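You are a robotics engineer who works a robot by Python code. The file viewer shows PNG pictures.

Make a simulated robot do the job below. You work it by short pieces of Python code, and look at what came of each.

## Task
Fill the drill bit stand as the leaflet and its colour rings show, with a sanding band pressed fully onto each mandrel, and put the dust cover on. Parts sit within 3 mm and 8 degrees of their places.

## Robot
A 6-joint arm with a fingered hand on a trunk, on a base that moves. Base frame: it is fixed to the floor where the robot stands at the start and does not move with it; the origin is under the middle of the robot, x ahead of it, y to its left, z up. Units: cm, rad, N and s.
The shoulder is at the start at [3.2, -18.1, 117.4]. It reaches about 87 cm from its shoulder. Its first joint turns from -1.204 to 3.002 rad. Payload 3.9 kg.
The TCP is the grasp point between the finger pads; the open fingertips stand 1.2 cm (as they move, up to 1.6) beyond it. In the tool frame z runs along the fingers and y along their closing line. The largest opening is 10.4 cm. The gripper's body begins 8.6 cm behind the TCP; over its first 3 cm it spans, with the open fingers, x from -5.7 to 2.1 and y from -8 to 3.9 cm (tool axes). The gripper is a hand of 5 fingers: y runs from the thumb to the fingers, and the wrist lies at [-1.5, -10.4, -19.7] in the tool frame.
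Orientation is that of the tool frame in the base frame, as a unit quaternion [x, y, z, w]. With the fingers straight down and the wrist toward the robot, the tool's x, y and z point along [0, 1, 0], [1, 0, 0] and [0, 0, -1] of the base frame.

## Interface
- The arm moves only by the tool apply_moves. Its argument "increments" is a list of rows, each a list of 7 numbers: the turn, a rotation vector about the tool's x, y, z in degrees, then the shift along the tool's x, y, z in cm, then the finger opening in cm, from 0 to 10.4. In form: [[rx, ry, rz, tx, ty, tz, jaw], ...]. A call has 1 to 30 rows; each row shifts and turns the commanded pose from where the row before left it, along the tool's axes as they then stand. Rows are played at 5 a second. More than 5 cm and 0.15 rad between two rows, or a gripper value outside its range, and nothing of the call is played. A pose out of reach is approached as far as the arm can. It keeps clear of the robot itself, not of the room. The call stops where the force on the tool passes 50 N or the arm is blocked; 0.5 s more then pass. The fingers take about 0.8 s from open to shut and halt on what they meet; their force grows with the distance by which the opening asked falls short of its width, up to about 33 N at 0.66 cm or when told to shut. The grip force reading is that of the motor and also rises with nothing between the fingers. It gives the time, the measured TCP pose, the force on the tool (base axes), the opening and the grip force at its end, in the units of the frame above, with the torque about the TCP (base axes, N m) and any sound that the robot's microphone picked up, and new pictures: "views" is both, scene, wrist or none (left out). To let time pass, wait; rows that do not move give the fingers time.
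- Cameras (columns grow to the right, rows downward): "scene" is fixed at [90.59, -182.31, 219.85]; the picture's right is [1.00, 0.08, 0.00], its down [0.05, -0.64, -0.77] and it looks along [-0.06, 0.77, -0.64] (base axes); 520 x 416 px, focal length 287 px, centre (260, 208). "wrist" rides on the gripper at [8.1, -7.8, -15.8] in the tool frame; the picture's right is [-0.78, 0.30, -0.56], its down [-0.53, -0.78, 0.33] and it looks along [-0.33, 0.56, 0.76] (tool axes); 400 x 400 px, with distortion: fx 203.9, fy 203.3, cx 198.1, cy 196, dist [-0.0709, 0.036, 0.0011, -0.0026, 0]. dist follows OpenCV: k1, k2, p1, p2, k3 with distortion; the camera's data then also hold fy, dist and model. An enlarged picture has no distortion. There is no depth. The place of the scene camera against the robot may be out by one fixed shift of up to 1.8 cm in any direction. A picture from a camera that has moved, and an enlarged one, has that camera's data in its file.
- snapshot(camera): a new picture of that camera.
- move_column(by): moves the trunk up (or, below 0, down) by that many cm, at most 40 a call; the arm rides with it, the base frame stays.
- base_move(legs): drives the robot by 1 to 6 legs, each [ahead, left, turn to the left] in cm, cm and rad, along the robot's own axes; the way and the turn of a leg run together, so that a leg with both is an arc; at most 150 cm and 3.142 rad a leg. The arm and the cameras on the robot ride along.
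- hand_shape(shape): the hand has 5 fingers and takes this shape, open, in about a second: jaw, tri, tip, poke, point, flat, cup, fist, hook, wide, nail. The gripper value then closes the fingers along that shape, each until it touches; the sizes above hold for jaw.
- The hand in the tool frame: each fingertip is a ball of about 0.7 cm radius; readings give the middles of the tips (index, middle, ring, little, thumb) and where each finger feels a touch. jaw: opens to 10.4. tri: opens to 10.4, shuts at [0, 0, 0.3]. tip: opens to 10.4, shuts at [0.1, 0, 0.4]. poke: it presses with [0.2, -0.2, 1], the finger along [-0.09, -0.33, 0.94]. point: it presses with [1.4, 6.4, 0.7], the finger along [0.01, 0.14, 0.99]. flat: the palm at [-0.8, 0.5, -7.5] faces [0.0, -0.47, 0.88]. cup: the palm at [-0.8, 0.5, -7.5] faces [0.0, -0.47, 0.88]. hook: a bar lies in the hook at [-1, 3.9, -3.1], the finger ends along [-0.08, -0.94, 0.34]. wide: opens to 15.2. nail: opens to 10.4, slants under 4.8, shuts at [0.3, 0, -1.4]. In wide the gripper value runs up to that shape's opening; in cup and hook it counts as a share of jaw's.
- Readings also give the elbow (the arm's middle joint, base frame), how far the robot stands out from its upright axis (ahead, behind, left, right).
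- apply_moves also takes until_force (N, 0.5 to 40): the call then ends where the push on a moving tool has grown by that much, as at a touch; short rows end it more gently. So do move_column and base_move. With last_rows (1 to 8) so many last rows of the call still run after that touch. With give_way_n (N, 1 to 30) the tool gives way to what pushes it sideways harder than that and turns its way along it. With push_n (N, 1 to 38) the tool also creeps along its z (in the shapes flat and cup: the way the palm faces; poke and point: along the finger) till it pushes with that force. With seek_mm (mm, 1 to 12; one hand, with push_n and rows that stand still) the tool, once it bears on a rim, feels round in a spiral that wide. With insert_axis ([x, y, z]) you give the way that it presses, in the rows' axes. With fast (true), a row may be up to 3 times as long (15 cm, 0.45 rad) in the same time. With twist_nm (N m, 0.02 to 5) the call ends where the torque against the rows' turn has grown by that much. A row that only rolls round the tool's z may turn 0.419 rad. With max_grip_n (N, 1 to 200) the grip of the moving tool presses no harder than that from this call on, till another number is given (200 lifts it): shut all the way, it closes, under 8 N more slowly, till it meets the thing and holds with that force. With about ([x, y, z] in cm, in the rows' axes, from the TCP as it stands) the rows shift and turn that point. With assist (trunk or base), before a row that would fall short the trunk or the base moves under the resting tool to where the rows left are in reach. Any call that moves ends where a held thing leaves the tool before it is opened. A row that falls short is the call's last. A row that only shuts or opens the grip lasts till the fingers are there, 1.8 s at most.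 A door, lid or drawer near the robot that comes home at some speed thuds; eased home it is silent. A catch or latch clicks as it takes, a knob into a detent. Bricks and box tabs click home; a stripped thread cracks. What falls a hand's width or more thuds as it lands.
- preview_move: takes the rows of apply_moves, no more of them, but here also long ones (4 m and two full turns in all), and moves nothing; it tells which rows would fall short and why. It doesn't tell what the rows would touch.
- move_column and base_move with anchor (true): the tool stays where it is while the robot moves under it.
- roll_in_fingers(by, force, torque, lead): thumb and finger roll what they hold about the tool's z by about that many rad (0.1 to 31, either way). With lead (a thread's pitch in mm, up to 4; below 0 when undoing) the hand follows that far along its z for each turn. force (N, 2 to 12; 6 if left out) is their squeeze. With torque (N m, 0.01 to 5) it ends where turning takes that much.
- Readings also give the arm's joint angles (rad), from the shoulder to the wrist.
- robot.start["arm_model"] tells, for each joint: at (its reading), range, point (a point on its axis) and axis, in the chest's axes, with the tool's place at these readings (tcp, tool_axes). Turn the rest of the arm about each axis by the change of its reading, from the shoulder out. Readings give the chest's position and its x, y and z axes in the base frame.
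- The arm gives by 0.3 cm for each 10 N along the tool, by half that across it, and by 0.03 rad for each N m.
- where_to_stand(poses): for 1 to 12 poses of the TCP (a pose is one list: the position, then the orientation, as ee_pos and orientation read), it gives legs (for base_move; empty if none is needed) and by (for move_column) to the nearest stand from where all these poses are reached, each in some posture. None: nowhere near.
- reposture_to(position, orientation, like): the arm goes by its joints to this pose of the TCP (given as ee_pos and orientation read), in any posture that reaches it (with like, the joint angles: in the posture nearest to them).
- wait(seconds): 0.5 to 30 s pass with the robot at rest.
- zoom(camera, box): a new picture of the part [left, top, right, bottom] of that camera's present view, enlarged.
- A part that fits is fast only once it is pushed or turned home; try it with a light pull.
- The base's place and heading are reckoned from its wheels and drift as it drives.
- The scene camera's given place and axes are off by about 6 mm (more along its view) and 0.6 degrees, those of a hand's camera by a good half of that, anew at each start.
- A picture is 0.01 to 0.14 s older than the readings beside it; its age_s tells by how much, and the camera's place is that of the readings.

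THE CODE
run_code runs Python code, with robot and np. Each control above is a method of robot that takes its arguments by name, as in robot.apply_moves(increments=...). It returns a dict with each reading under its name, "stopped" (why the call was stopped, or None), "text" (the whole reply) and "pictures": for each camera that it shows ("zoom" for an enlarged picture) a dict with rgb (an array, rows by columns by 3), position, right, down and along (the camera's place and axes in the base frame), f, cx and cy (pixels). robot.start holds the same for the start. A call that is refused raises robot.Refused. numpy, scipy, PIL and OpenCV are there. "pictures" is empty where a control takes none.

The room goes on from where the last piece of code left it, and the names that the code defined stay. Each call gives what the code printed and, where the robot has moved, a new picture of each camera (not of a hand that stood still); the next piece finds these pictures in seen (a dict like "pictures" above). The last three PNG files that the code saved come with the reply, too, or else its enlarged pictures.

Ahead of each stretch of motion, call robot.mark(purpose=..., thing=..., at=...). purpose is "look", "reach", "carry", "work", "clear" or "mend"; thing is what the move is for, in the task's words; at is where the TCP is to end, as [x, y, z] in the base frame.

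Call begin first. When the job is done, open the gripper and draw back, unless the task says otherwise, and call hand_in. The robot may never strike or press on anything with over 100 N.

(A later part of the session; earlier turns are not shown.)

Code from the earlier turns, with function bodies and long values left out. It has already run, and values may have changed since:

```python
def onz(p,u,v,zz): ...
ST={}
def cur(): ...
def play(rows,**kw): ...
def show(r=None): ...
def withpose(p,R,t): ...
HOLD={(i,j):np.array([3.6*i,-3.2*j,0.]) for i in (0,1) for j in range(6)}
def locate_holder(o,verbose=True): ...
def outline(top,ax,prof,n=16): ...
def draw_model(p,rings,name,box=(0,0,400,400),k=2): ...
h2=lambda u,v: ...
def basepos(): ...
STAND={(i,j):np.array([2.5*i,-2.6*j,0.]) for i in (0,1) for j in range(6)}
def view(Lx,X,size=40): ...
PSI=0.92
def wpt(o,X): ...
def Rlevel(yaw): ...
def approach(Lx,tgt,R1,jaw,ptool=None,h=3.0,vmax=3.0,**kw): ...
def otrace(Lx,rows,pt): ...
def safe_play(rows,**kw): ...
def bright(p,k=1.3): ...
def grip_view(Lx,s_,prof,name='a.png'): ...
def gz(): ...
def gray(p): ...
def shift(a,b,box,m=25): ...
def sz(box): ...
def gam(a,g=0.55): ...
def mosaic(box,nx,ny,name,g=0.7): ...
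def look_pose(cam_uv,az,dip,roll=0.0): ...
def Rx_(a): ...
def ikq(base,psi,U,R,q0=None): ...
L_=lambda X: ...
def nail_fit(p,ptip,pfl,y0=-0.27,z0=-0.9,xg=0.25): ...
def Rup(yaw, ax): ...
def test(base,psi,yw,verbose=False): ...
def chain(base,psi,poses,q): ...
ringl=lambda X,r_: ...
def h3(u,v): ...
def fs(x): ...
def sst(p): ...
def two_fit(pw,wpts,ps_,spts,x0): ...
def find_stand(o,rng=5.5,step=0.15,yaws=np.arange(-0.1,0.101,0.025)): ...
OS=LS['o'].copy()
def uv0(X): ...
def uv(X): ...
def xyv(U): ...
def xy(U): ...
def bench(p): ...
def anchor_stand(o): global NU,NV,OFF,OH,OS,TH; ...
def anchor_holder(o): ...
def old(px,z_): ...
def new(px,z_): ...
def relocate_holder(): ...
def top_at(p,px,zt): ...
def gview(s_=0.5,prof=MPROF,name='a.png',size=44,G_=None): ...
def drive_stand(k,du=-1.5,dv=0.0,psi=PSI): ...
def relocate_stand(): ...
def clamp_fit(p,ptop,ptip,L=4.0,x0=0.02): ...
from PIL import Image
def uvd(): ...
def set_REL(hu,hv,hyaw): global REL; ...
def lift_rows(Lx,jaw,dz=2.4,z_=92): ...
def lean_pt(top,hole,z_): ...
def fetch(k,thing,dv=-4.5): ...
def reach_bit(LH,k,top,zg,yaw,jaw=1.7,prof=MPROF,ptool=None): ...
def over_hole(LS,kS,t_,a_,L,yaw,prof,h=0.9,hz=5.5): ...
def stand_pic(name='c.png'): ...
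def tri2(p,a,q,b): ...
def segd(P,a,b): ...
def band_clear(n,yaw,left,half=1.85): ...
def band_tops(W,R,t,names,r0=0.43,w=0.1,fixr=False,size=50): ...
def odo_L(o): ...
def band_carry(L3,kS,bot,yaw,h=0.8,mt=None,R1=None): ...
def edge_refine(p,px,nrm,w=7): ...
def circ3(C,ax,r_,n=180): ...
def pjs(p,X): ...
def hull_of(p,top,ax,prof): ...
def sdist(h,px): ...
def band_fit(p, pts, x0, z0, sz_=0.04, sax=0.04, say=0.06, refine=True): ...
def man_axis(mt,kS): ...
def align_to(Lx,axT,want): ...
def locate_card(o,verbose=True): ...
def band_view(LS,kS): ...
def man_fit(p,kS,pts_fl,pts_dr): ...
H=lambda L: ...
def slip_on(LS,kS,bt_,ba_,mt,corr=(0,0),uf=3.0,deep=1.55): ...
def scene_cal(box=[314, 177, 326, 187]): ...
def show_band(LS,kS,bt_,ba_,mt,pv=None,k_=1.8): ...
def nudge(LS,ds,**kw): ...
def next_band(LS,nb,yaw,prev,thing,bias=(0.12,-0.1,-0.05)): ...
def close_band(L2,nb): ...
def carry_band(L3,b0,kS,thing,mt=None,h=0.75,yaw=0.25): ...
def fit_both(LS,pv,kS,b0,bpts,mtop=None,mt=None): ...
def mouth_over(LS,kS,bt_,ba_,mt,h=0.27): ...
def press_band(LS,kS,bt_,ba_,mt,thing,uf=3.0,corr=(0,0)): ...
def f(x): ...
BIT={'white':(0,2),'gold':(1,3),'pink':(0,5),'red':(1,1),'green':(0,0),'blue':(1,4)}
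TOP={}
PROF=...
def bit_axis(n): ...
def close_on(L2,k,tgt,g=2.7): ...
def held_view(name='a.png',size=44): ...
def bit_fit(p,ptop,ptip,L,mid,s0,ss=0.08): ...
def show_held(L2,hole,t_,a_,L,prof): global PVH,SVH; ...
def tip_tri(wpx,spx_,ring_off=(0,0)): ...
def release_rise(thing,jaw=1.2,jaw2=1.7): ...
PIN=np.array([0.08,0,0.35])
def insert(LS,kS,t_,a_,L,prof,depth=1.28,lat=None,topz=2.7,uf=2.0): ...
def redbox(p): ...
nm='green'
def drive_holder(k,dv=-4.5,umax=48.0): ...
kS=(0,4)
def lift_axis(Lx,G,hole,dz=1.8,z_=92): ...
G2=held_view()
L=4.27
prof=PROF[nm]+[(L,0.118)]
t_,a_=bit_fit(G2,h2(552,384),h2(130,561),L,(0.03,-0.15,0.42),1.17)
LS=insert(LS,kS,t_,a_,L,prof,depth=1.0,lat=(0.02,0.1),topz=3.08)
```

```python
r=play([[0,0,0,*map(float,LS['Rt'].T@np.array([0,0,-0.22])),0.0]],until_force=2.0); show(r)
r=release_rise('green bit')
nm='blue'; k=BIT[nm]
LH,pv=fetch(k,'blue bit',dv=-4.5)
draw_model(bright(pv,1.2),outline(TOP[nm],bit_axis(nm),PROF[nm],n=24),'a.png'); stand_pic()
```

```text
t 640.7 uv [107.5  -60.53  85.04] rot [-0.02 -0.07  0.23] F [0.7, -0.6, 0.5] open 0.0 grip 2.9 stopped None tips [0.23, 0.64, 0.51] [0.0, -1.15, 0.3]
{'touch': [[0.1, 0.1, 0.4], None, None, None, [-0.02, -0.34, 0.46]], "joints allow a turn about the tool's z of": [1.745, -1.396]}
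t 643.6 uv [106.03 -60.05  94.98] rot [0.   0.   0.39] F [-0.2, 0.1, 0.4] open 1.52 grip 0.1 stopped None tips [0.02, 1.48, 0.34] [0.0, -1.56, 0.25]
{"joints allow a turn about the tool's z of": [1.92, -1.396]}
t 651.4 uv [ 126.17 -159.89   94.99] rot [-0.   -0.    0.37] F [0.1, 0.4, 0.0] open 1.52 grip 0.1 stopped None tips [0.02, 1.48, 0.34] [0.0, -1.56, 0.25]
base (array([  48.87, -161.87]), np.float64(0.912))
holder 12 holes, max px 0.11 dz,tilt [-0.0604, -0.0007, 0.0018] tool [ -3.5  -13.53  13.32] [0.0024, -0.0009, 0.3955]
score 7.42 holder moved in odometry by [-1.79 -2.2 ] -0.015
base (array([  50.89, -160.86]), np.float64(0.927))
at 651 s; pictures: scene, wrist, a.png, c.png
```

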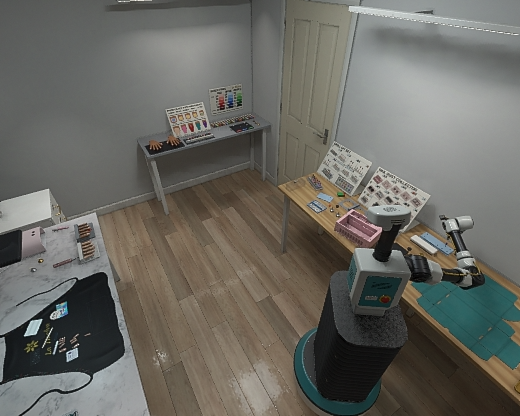

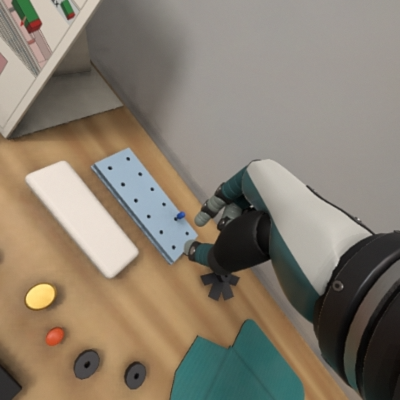

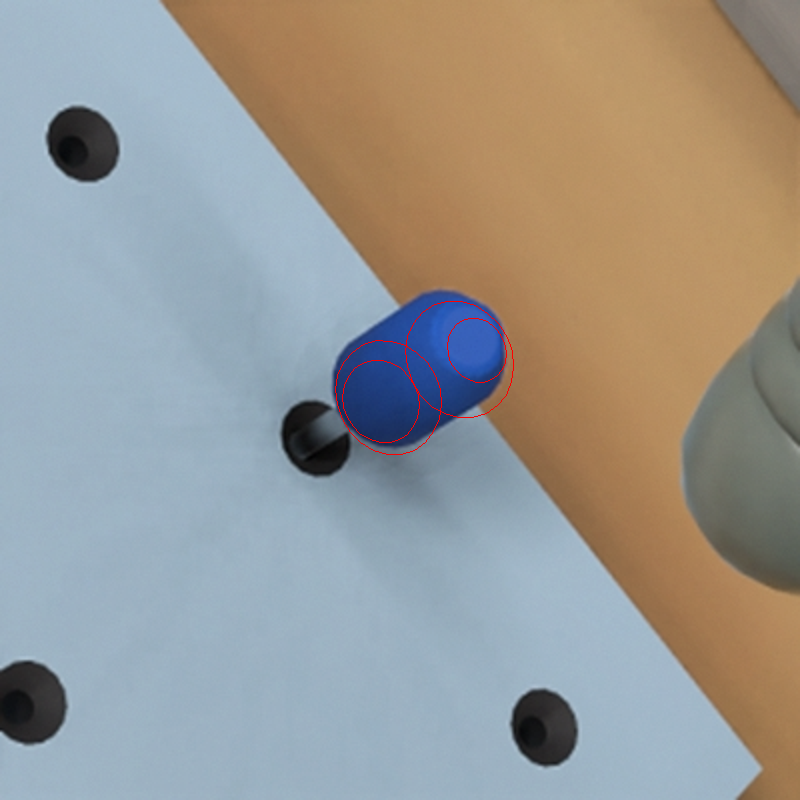

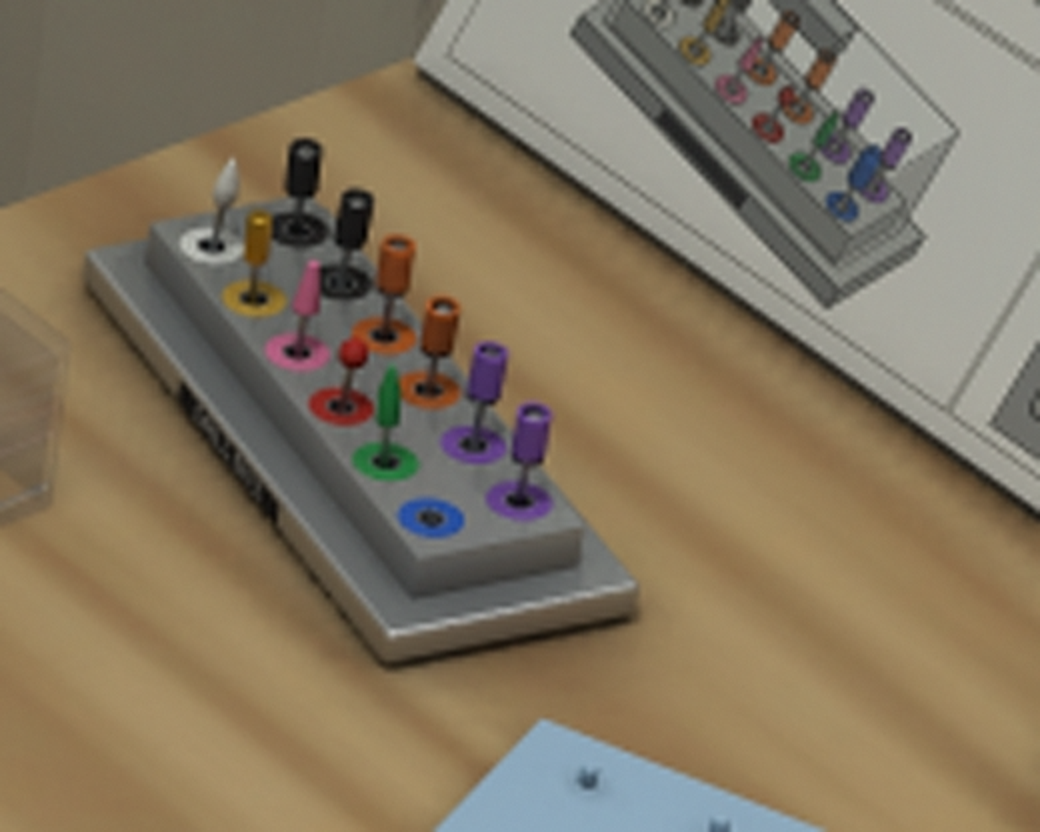

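```python
TOP[nm]=top_at(pv,(468,338),3.19)
L2,pv,tgt=reach_bit(LH,k,TOP[nm],2.4,0.42,jaw=2.1,prof=PROF[nm])
```

```text
lean [-0.29  0.19  3.19]
t 653.3 uv [ 135.14 -156.93   84.16] rot [-0.   0.   0.4] F [0.3, 0.5, 0.3] open 1.93 grip 0.1 stopped None tips [0.14, 1.79, 0.39] [0.03, -1.85, 0.29]
{"joints allow a turn about the tool's z of": [1.222, -0.524]}
holder 11 holes, max px 0.08 dz,tilt [-0.032, -0.0003, 0.0007] tool [  3.52 -12.63   2.53] [0.0026, 0.0019, 0.4152]
grip point off (tool axes) [-0.03 -0.14 -0.22]
[0.14, 1.79, 0.39] [0.03, -1.85, 0.29]
at 653 s; pictures: scene, wrist, a.png
```

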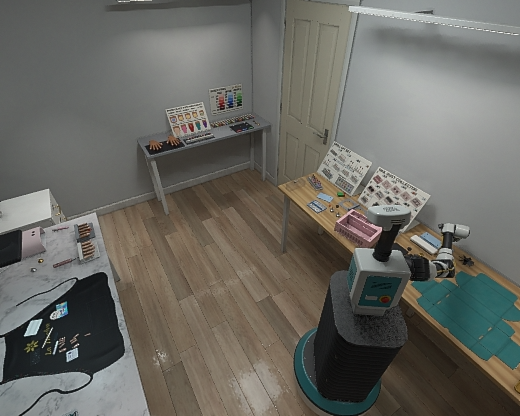

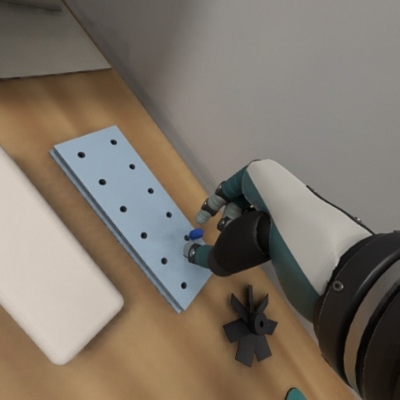

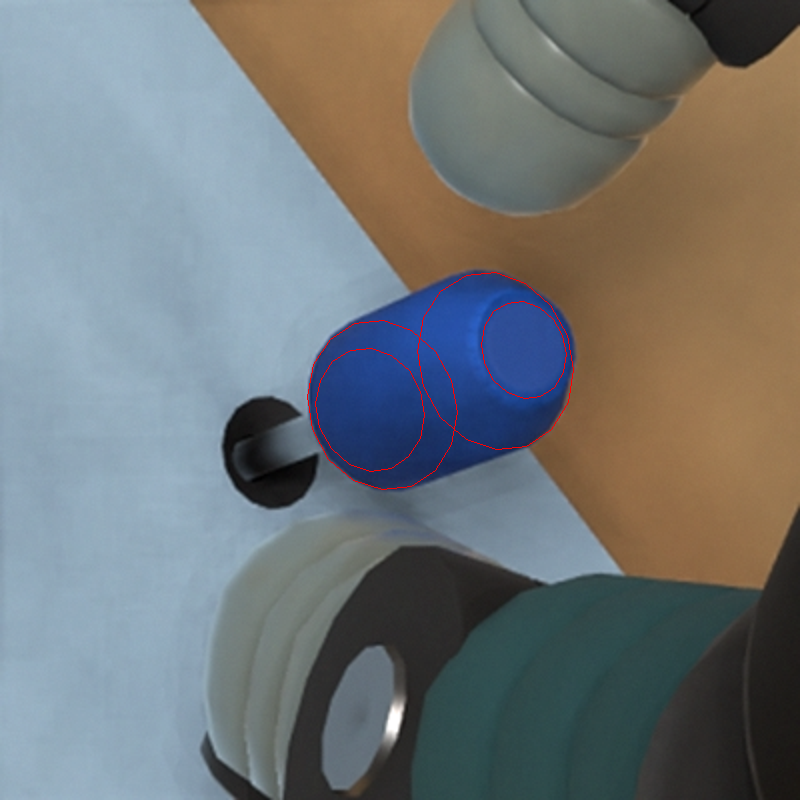

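```python
d=L2['Rt'].T@(tgt-L2['tt'])-PIN+[-0.02,0.04,0.05]
r=play([[0,0,0,*map(float,d),1.35],[0,0,0,0,0,0,1.35],[0,0,0,0,0,0,0.0],[0,0,0,0,0,0,0.0]],max_grip_n=2.7); show(r)
L3=locate_holder(L2['o']); tc=r['touch']; G=0.5*(np.array(tc[0])+np.array(tc[4])); zg=(L3['tt']+L3['Rt']@G)[2]; print(G,zg); G0=held_view('b.png')
kS=(0,5)
if abs(G[0]-0.06)<0.1:
    robot.mark(purpose='carry',thing='blue bit',at=[float(x) for x in wpt(OS,STAND[kS]+[0,0,2.7])])
    r=safe_play(lift_axis(L3,G,HOLD[k])); G1=held_view()
```

```text
t 655.0 uv [ 135.08 -157.32   84.57] rot [-0.    0.    0.41] F [-0.3, 0.7, 0.2] open 0.32 grip 2.6 stopped None tips [0.13, 0.99, 0.5] [-0.01, -1.02, 0.24]
{'mean force': [0.05, 0.12, 0.13], 'touch': [[0.31, 0.51, 0.54], None, None, None, [0.2, -0.47, 0.27]], "joints allow a turn about the tool's z of": [1.222, -0.524]}
holder 11 holes, max px 0.07 dz,tilt [-0.0326, -0.0006, -0.0004] tool [  3.45 -12.84   2.9 ] [0.0019, 0.0024, 0.4245]
[0.26 0.02 0.41] 2.4995304621289494
at 655 s; pictures: scene, wrist, b.png
```

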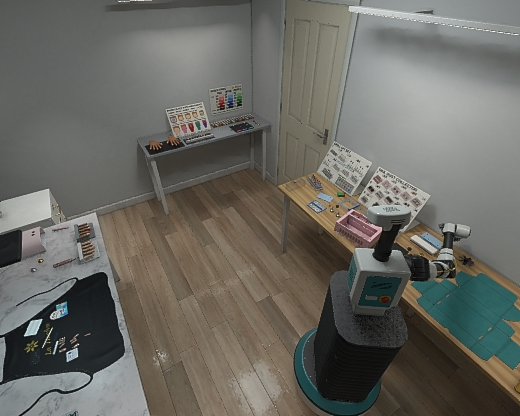

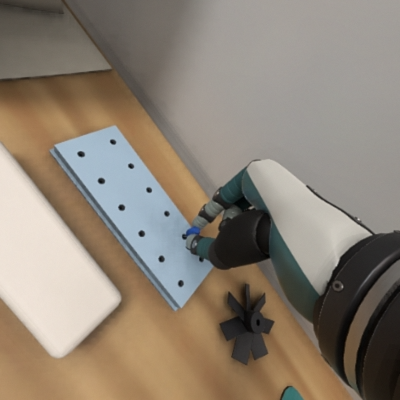

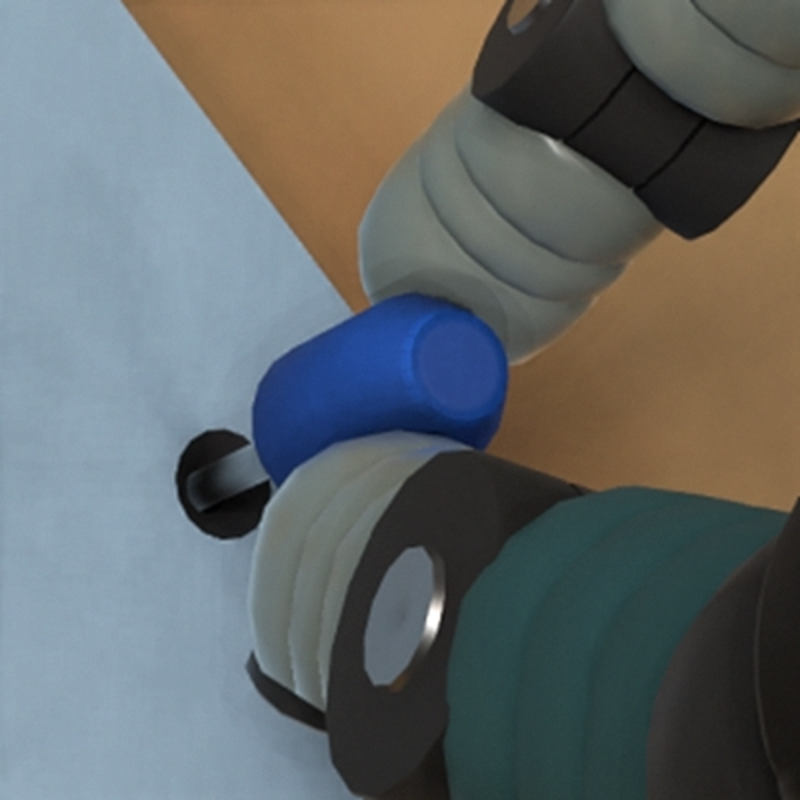

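```python
X=onz(G0,*h2(459,364),2.9-3.19); print('top in tool',X)
p,R=cur(); robot.mark(purpose='mend',thing='blue bit',at=[float(x) for x in p+R.apply([0.2,0,0])])
r=play([[0,0,0,0,0,0,1.35],[0,0,0,0.2,0.03,0.0,1.35],[0,0,0,0,0,0,1.35]]); show(r)
L2=locate_holder(L3['o']); pv=view(L2,HOLD[k]+[0,0,1.5],44); draw_model(bright(pv),[],'a.png')
```

```text
top in tool [ 0.36  0.02 -0.29]
t 656.4 uv [ 135.03 -156.89   84.45] rot [-0.    0.    0.41] F [0.0, 0.2, -0.1] open 1.17 grip 0.1 stopped None tips [0.01, 1.43, 0.53] [0.0, -1.5, 0.35]
{"joints allow a turn about the tool's z of": [1.222, -0.524]}
holder 11 holes, max px 0.11 dz,tilt [-0.0398, 0.0, 0.0006] tool [  3.38 -12.67   2.84] [0.0013, 0.0027, 0.4243]
at 656 s; pictures: scene, wrist, a.png
```

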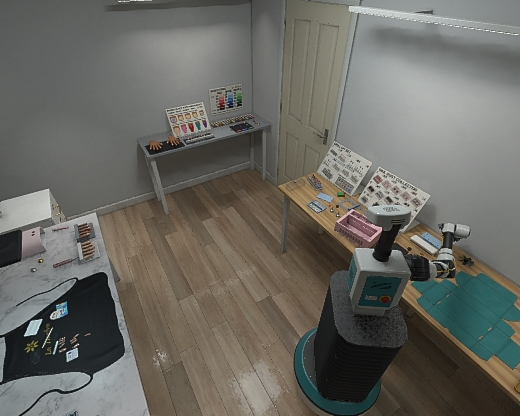

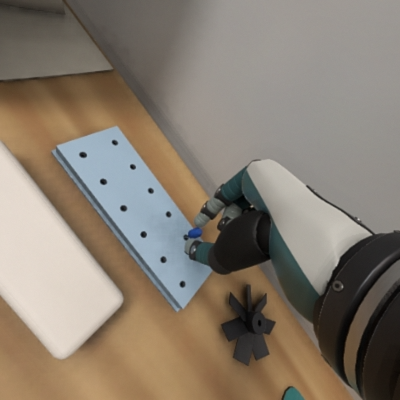

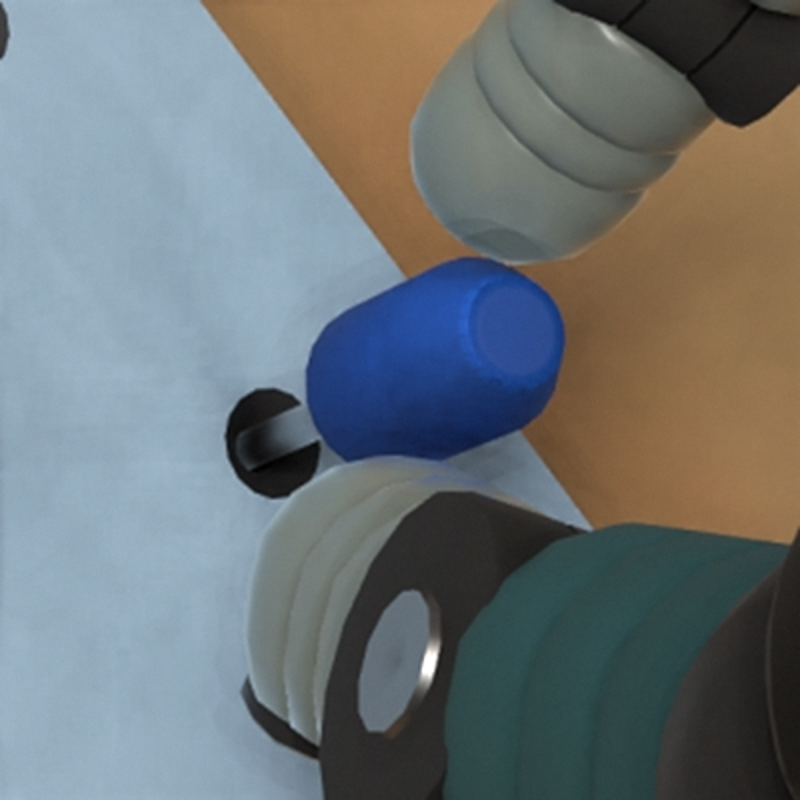

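```python
top=top_at(pv,(516,328),3.19); hole=HOLD[k]; print('lean',top-hole)
zp=(L2['tt']+L2['Rt']@PIN)[2]; off=L2['Rt'].T@(lean_pt(top,hole,zp)-L2['tt']); print('head at the pinch (tool)',off,'height',zp)
pre=[] if abs(off[0]-0.06)<0.06 else [[0,0,0,float(off[0]-0.06),0,0,1.35],[0,0,0,0,0,0,1.35]]
r=play(pre+[[0,0,0,0,0,0,0.0],[0,0,0,0,0,0,0.0]],max_grip_n=2.7); show(r)
L3=locate_holder(L2['o']); tc=r['touch']; G=0.5*(np.array(tc[0])+np.array(tc[4])); zg=(L3['tt']+L3['Rt']@G)[2]; print(G,zg); G0=held_view('b.png')
if abs(G[0]-0.06)<0.11:
    robot.mark(purpose='carry',thing='blue bit',at=[float(x) for x in wpt(OS,STAND[kS]+[0,0,2.7])])
    r=safe_play(lift_axis(L3,G,HOLD[k])); G1=held_view()
```

```text
lean [-0.26  0.26  3.19]
head at the pinch (tool) [0.07 0.04 0.35] height 2.489872269481812
t 657.5 uv [ 135.02 -156.89   84.45] rot [-0.    0.    0.41] F [1.1, 0.1, -0.4] open 0.29 grip 2.6 stopped None tips [0.08, 0.87, 0.54] [-0.04, -1.21, 0.3]
{'mean force': [0.33, 0.06, 0.39], 'touch': [[0.02, 0.35, 0.48], None, None, None, [0.06, -0.6, 0.32]], "joints allow a turn about the tool's z of": [1.222, -0.524]}
holder 11 holes, max px 0.07 dz,tilt [-0.0406, 0.0001, 0.0009] tool [  3.51 -12.61   2.83] [0.0021, 0.0032, 0.4317]
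[ 0.04 -0.12  0.4 ] 2.4327186422074507
t 659.8 uv [ 127.99 -158.43   92.31] rot [-0.    0.    0.39] F [-0.6, 1.2, 0.2] open 0.2 grip 2.7 stopped None tips [0.15, 0.9, 0.48] [0.17, -1.21, 0.24]
{'touch': [[0.21, 0.37, 0.53], None, None, None, [0.01, -0.58, 0.34]], "joints allow a turn about the tool's z of": [1.92, -1.396]}
at 660 s; pictures: scene, wrist, b.png, a.png
```

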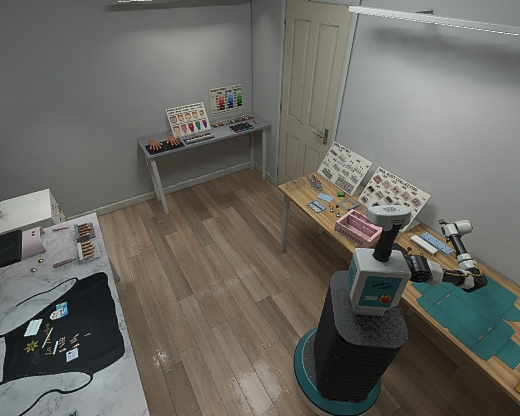

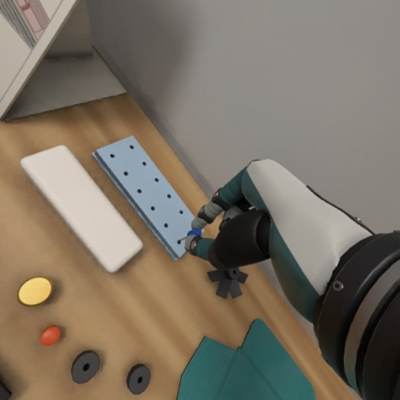

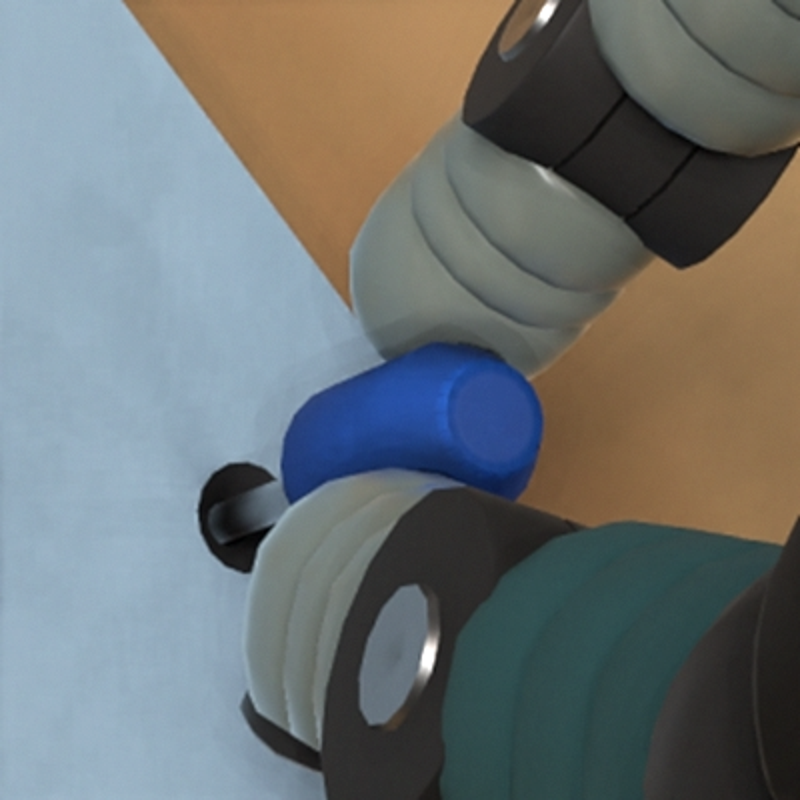

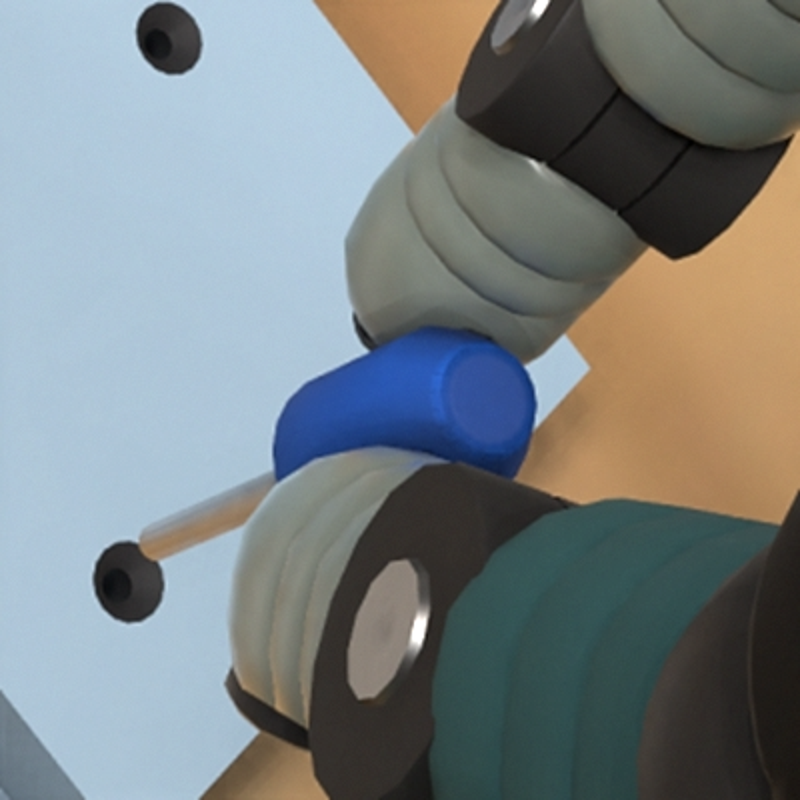

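```python
print(kS,nm,PROF[nm], basepos())
print(ST.keys() if isinstance(ST,dict) else ST)
```

```text
<lambda> (u, v)
(0, 5) blue [(0, 0.26), (0.3, 0.48), (1.62, 0.48), (1.77, 0.35)] (array([  50.9 , -160.85]), np.float64(0.927))
dict_keys(['stopped', 'text', 'clock', 'ee_pos', 'orientation', 'ft_force', 'ft_torque', 'opening', 'finger_force', 'shape', 'fingertips', 'joint angles', 'elbow', 'trunk travel left (down, up)', 'robot x, y, heading', 'stands out', 'chest position', 'chest axes', 'cut short', "joints allow a turn about the tool's z of", 'mean force', 'stopped in row 2', 'touch', 'heard', 'stopped in leg 1', 'stopped in row 9', 'stopped in row 7', 'stopped in row 6', 'stopped in row 14', 'stopped in row 5', 'the forearm leant on something, up to 5 N', 'stopped in row 8', 'stopped in row 10', 'stopped in row 15', 'taken'])
at 660 s; pictures: none, as the robot has not moved
```

```python
r=drive_stand(kS,du=-1.0,dv=1.0,psi=PSI-0.01); LS=relocate_stand(); G2=held_view()
print(basepos(), ST['opening'])
```

```text
t 665.4 uv [102.77 -61.25  92.39] rot [-0.   -0.    0.39] F [0.1, -0.6, 0.3] open 0.38 grip 2.5 stopped None tips [0.14, 0.85, 0.51] [0.02, -1.15, 0.31]
{'touch': [[0.17, 0.4, 0.54], None, None, None, [-0.05, -0.63, 0.27]]}
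base (array([ 25.34, -63.37]), np.float64(0.929))
stand 10 rings, max px 0.18 dz,tilt [0.0391, 0.0004, 0.001] tool [ -6.24 -11.86   9.62] [0.0002, -0.0003, 0.6654]
score 0.41 stand moved in odometry by [ 1.92 -0.87] -0.013
base (array([ 23.58, -63.63]), np.float64(0.942))
(array([ 23.58, -63.63]), np.float64(0.942)) 0.38
at 665 s; pictures: scene, wrist, a.png
```

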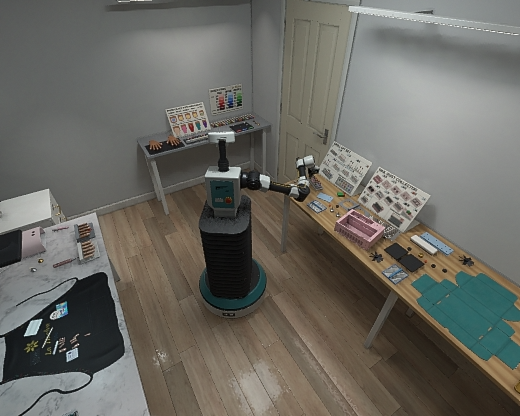

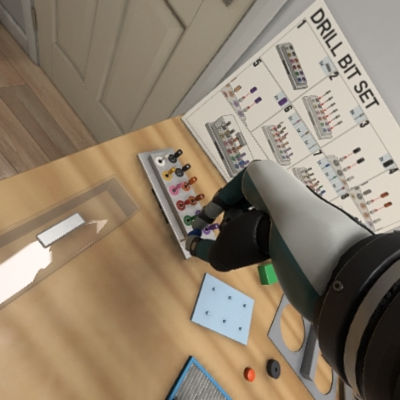

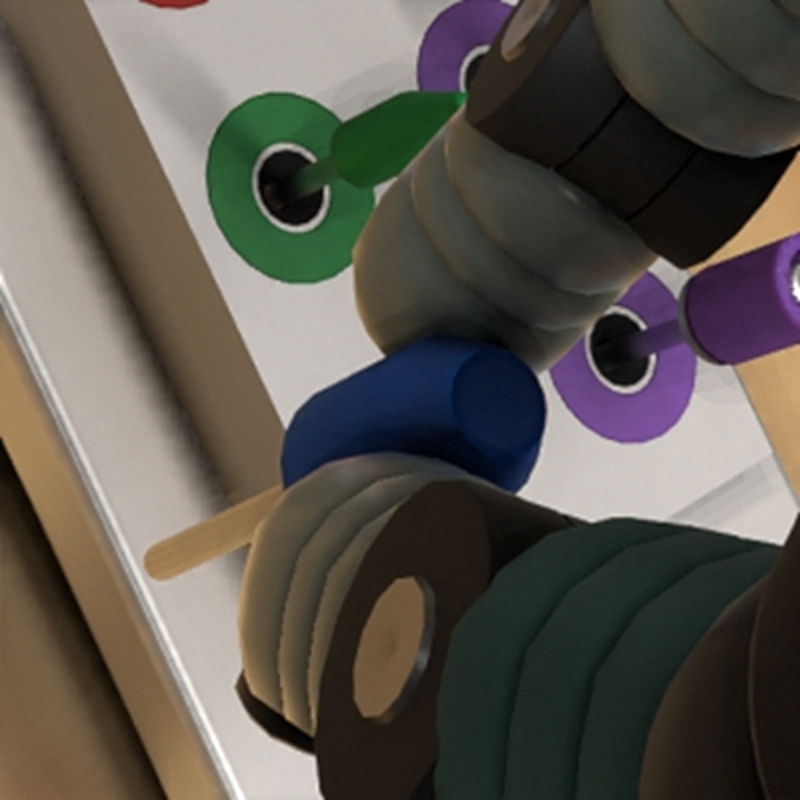

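```python
L=4.36; s0=0.76; mid=np.array([0.11,-0.11,0.42])
prof=PROF[nm]+[(L,0.118)]
t_,a_=bit_fit(G2,h2(497,398),h2(156,566),L,mid,s0)
draw_model(bright(G2),outline(t_,a_,prof),'b.png')
print(t_,a_)
```

```text
top [ 0.12 -0.08 -0.38] axis [-0.09 -0.    1.  ] tip [-0.26 -0.1   3.96] [-0.1  0.1 -0.   0.  -0.5  0.5 -0.  -0.6  0.5]
[ 0.12 -0.08 -0.38] [-0.09 -0.    1.  ]
at 665 s; pictures: b.png
```

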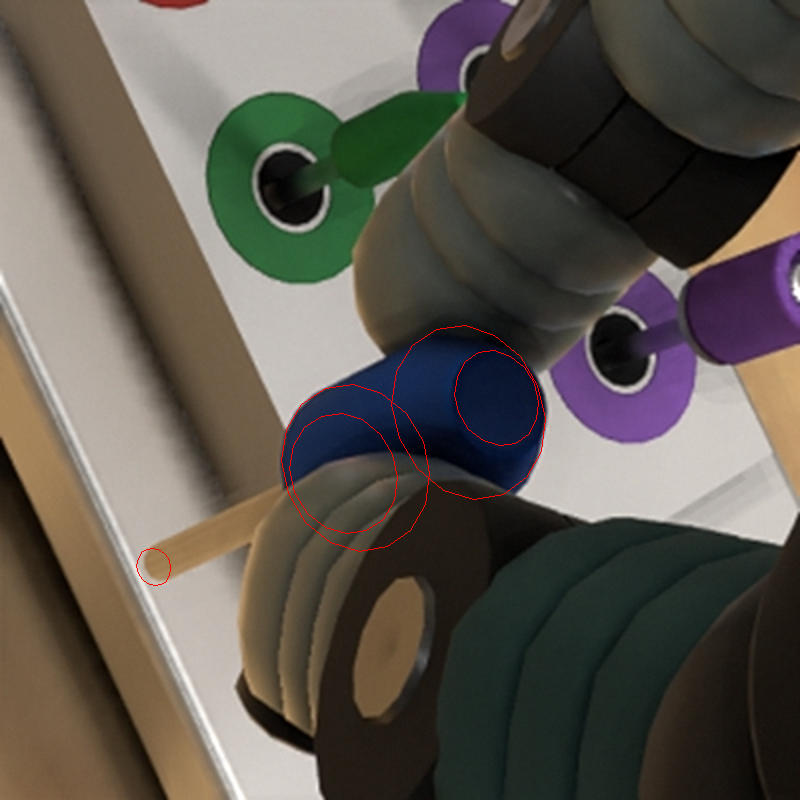

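```python
CV=[]
def keep(box,Lx):
    z=robot.zoom(camera='wrist',box=box)['pictures']['zoom']
    p=withpose(z,Lx['R'],Lx['t']); return p
pA=keep([0,165,150,315],LS); CV.append(pA)
Image.fromarray(pA['rgb']).resize((1000,1000),Image.BICUBIC).save('a.png')
pL=keep([195,105,275,185],LS); Image.fromarray(pL['rgb']).resize((1000,1000),Image.BICUBIC).save('b.png')
s=sz([300,172,330,196]); Image.fromarray(s['rgb']).resize((1040,832),Image.BICUBIC).save('c.png')
print(pA['rgb'].shape,pA['f'],pA['cx'],pA['cy'])
```

```text
(400, 400, 3) 524.9 524.2 83.7
at 665 s; pictures: a.png, b.png, c.png
```

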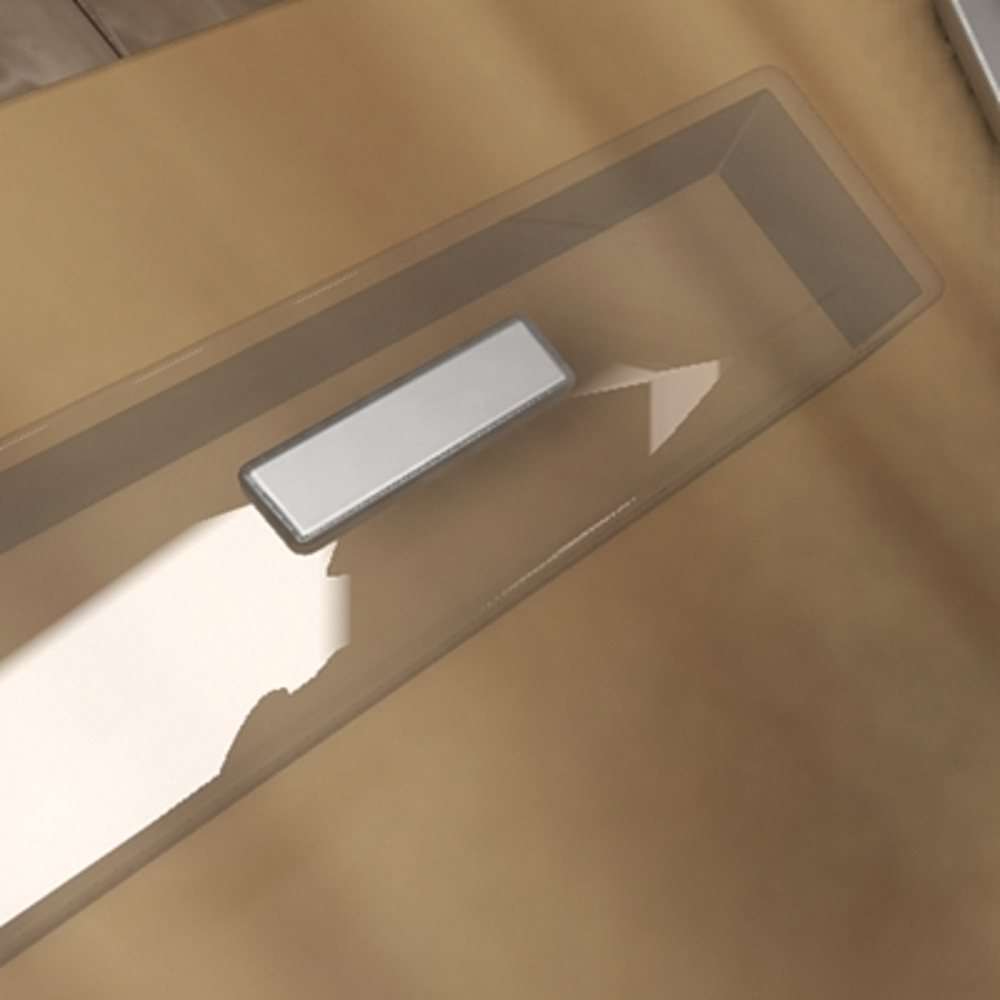

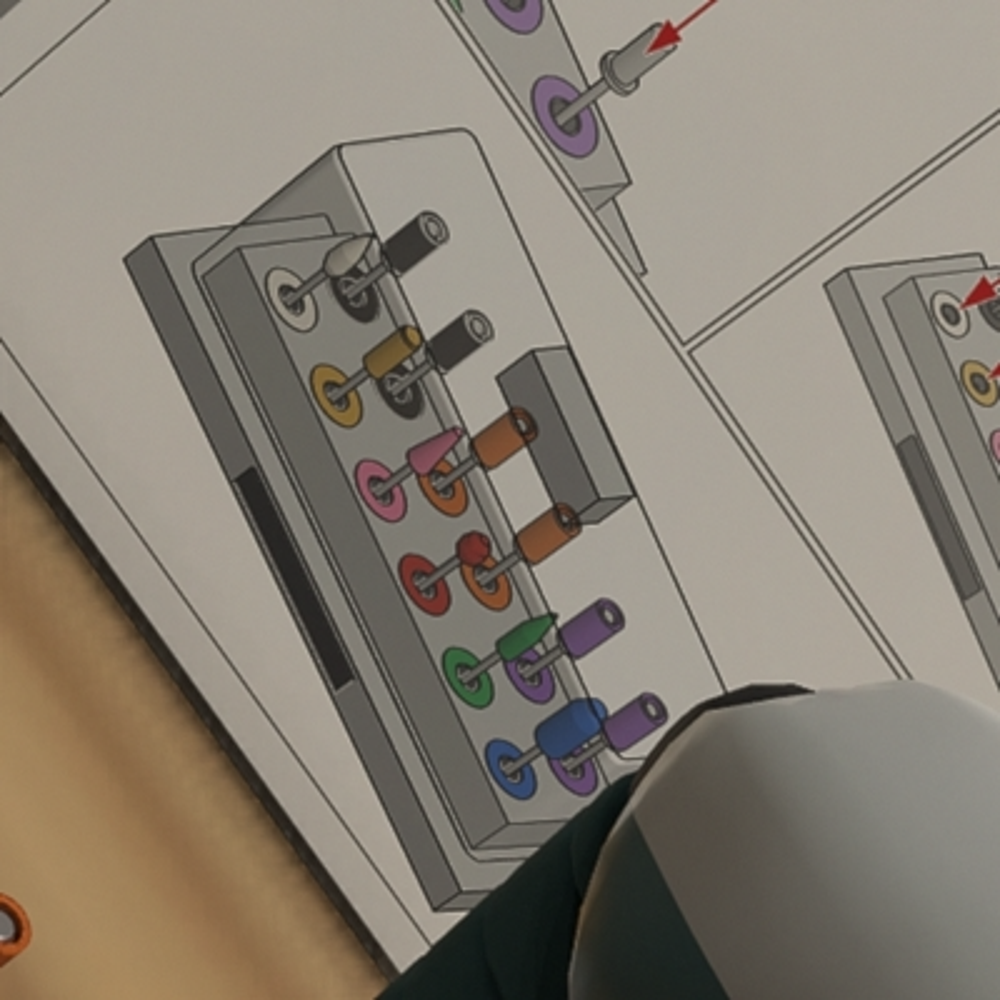

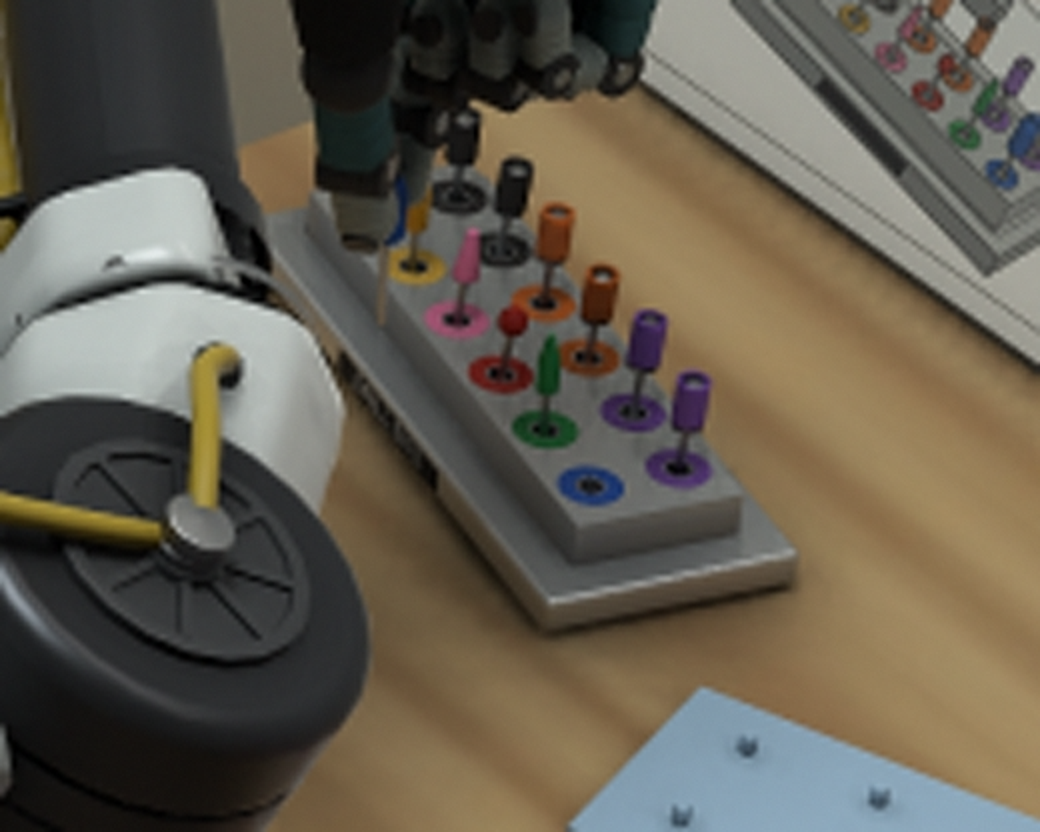

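```python
CV.append(keep([80,165,150,235],LS)); CV.append(keep([25,195,95,265],LS)); LS_A=LS
LS=over_hole(LS,kS,t_,a_,L,0.5,prof,h=0.7)
```

```text
[[-5.21, 0.72, 5.6], [-3.63, 0.48, 5.38], [-1.83, 0.22, 4.71], [-0.51, 0.07, 3.3], [-0.05, 0.01, 1.7], [-0.0, 0.0, 0.7]]
t 667.0 uv [106.8  -63.12  87.44] rot [0.09 0.01 0.24] F [-0.3, 0.6, -0.3] open 0.38 grip 2.8 stopped None tips [0.14, 0.85, 0.51] [0.02, -1.15, 0.31]
{'touch': [[0.04, 0.38, 0.53], None, None, None, [0.03, -0.55, 0.25]], "joints allow a turn about the tool's z of": [1.396, -0.873]}
stand 11 rings, max px 0.15 dz,tilt [0.0089, 0.0002, 0.0005] tool [ -0.01 -12.95   4.71] [0.0879, 0.0205, 0.4988]
tip [-0.14  0.1   0.74] axis [-0.  0. -1.]
at 667 s; pictures: scene, wrist, a.png, c.png
```

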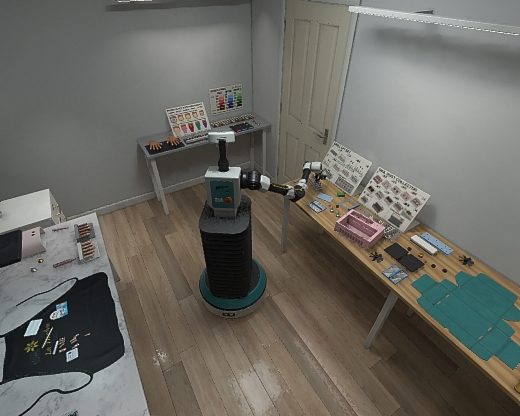

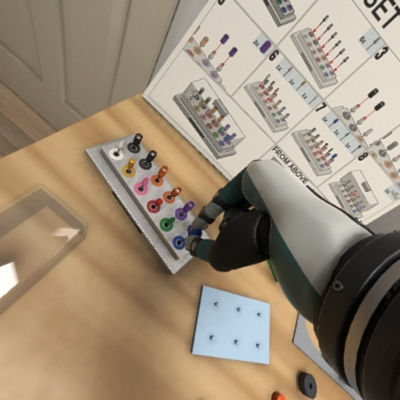

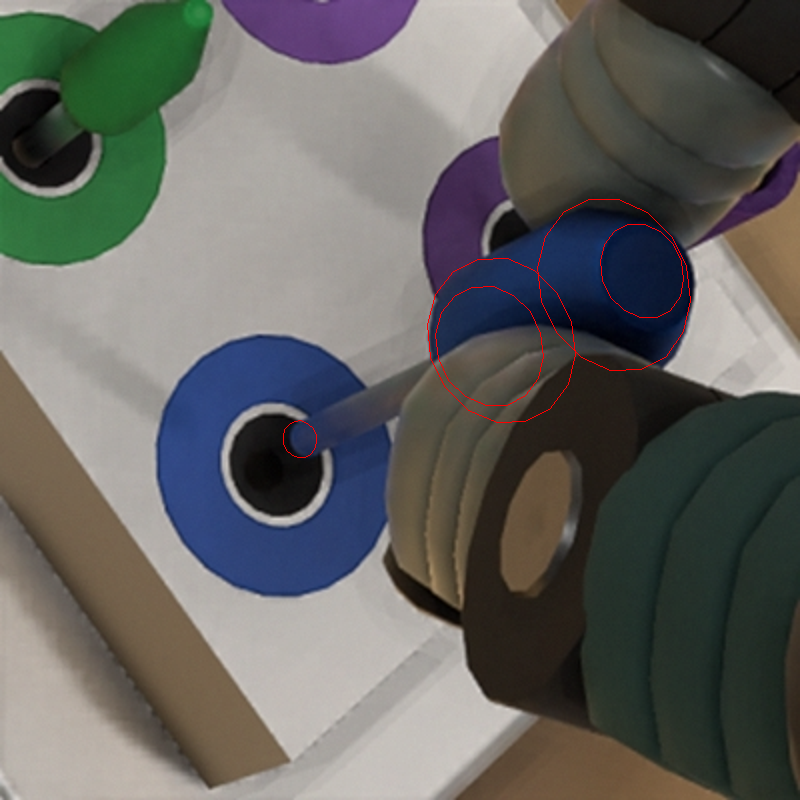

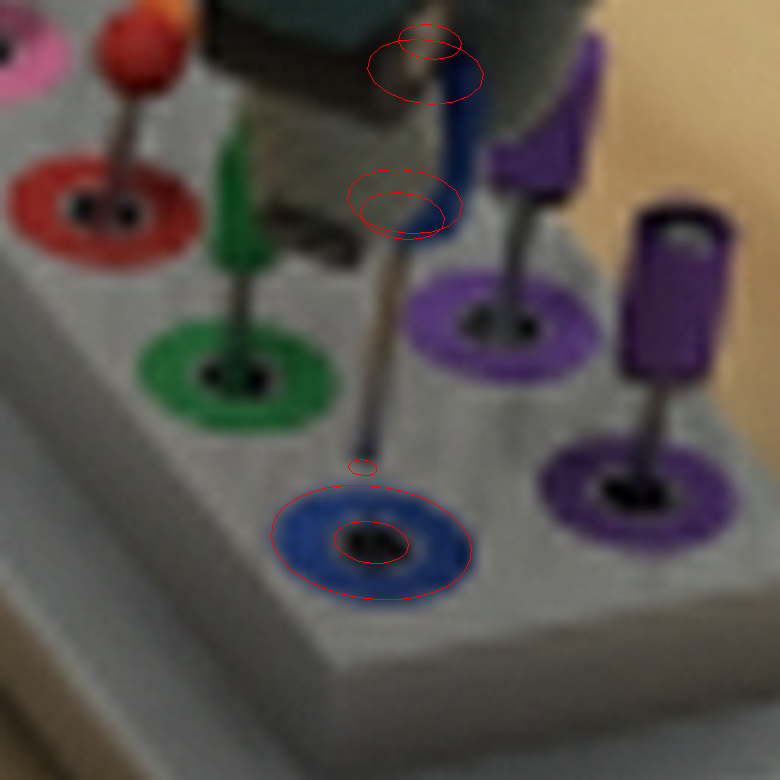

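```python
X=tip_tri((302,438),(366,457),ring_off=(2,2))
CV.append(keep([0,175,130,305],LS)); LS_B=LS
Image.fromarray(CV[-1]['rgb']).resize((1000,1000),Image.BICUBIC).save('b.png')
pL=keep([320,165,390,235],LS); Image.fromarray(pL['rgb']).resize((1000,1000),Image.BICUBIC).save('c.png')
```

```text
tip [-0.16  0.1   0.86] gap 0.041
at 667 s; pictures: b.png, c.png
```

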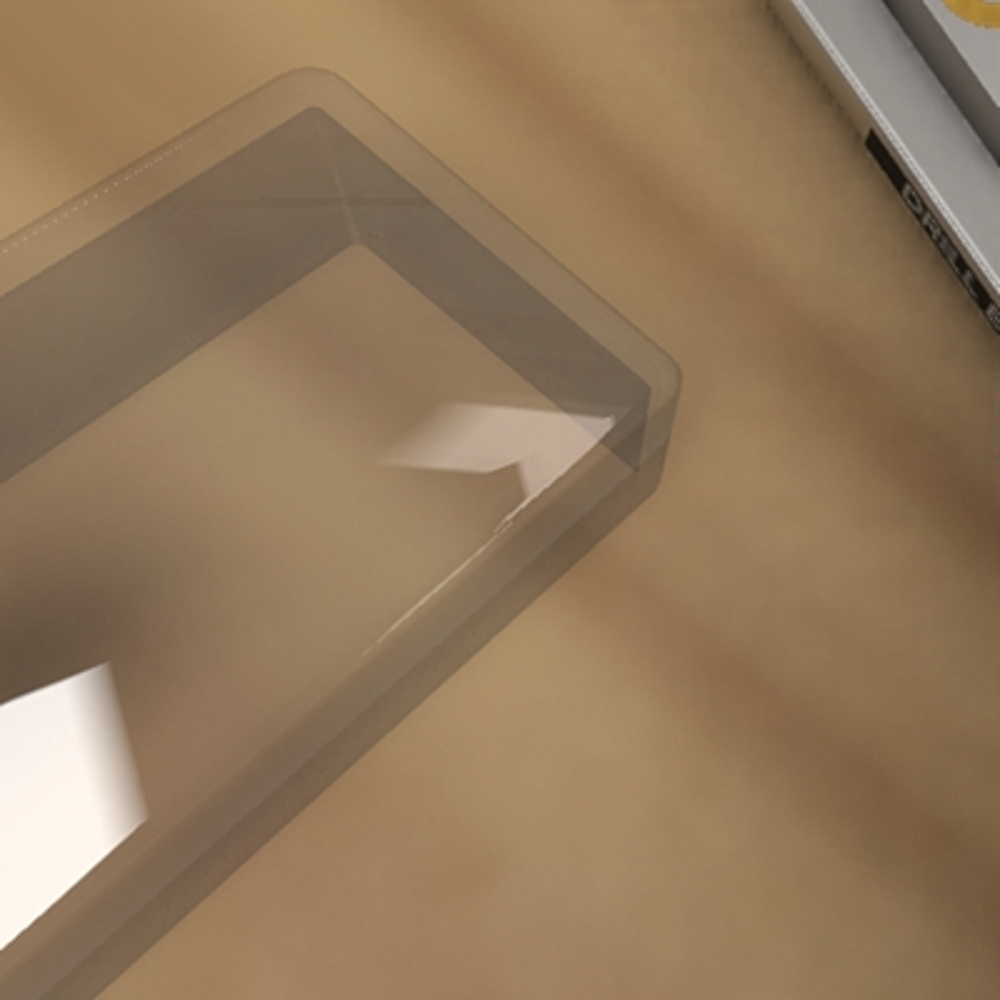

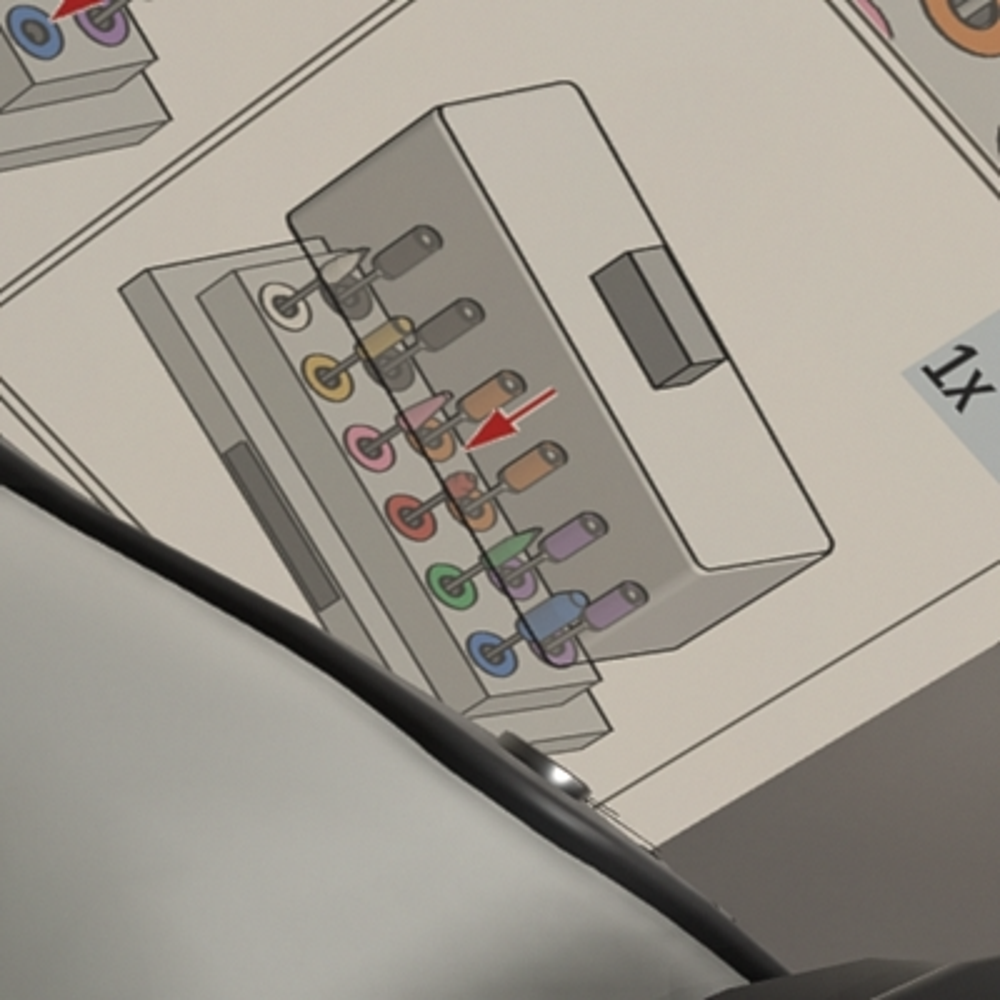

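```python
LS=insert(LS,kS,t_,a_,L,prof,depth=1.15,lat=np.array([0.15,-0.1]),topz=3.16)
stand_pic()
```

```text
t 668.6 uv [107.04 -63.3   85.36] rot [0.09 0.01 0.24] F [-0.2, 0.6, 0.9] open 0.41 grip 2.9 stopped None tips [0.14, 0.85, 0.51] [0.02, -1.15, 0.31]
{'touch': [[0.12, 0.39, 0.38], None, None, None, [-0.03, -0.55, 0.34]], "joints allow a turn about the tool's z of": [1.222, -0.698]}
stand 11 rings, max px 0.21 dz,tilt [0.0749, -0.002, 0.0003] tool [  0.32 -13.08   2.72] [0.0881, 0.0211, 0.4985]
tip [ 0.2  -0.04 -1.25]
at 669 s; pictures: scene, wrist, a.png, c.png
```

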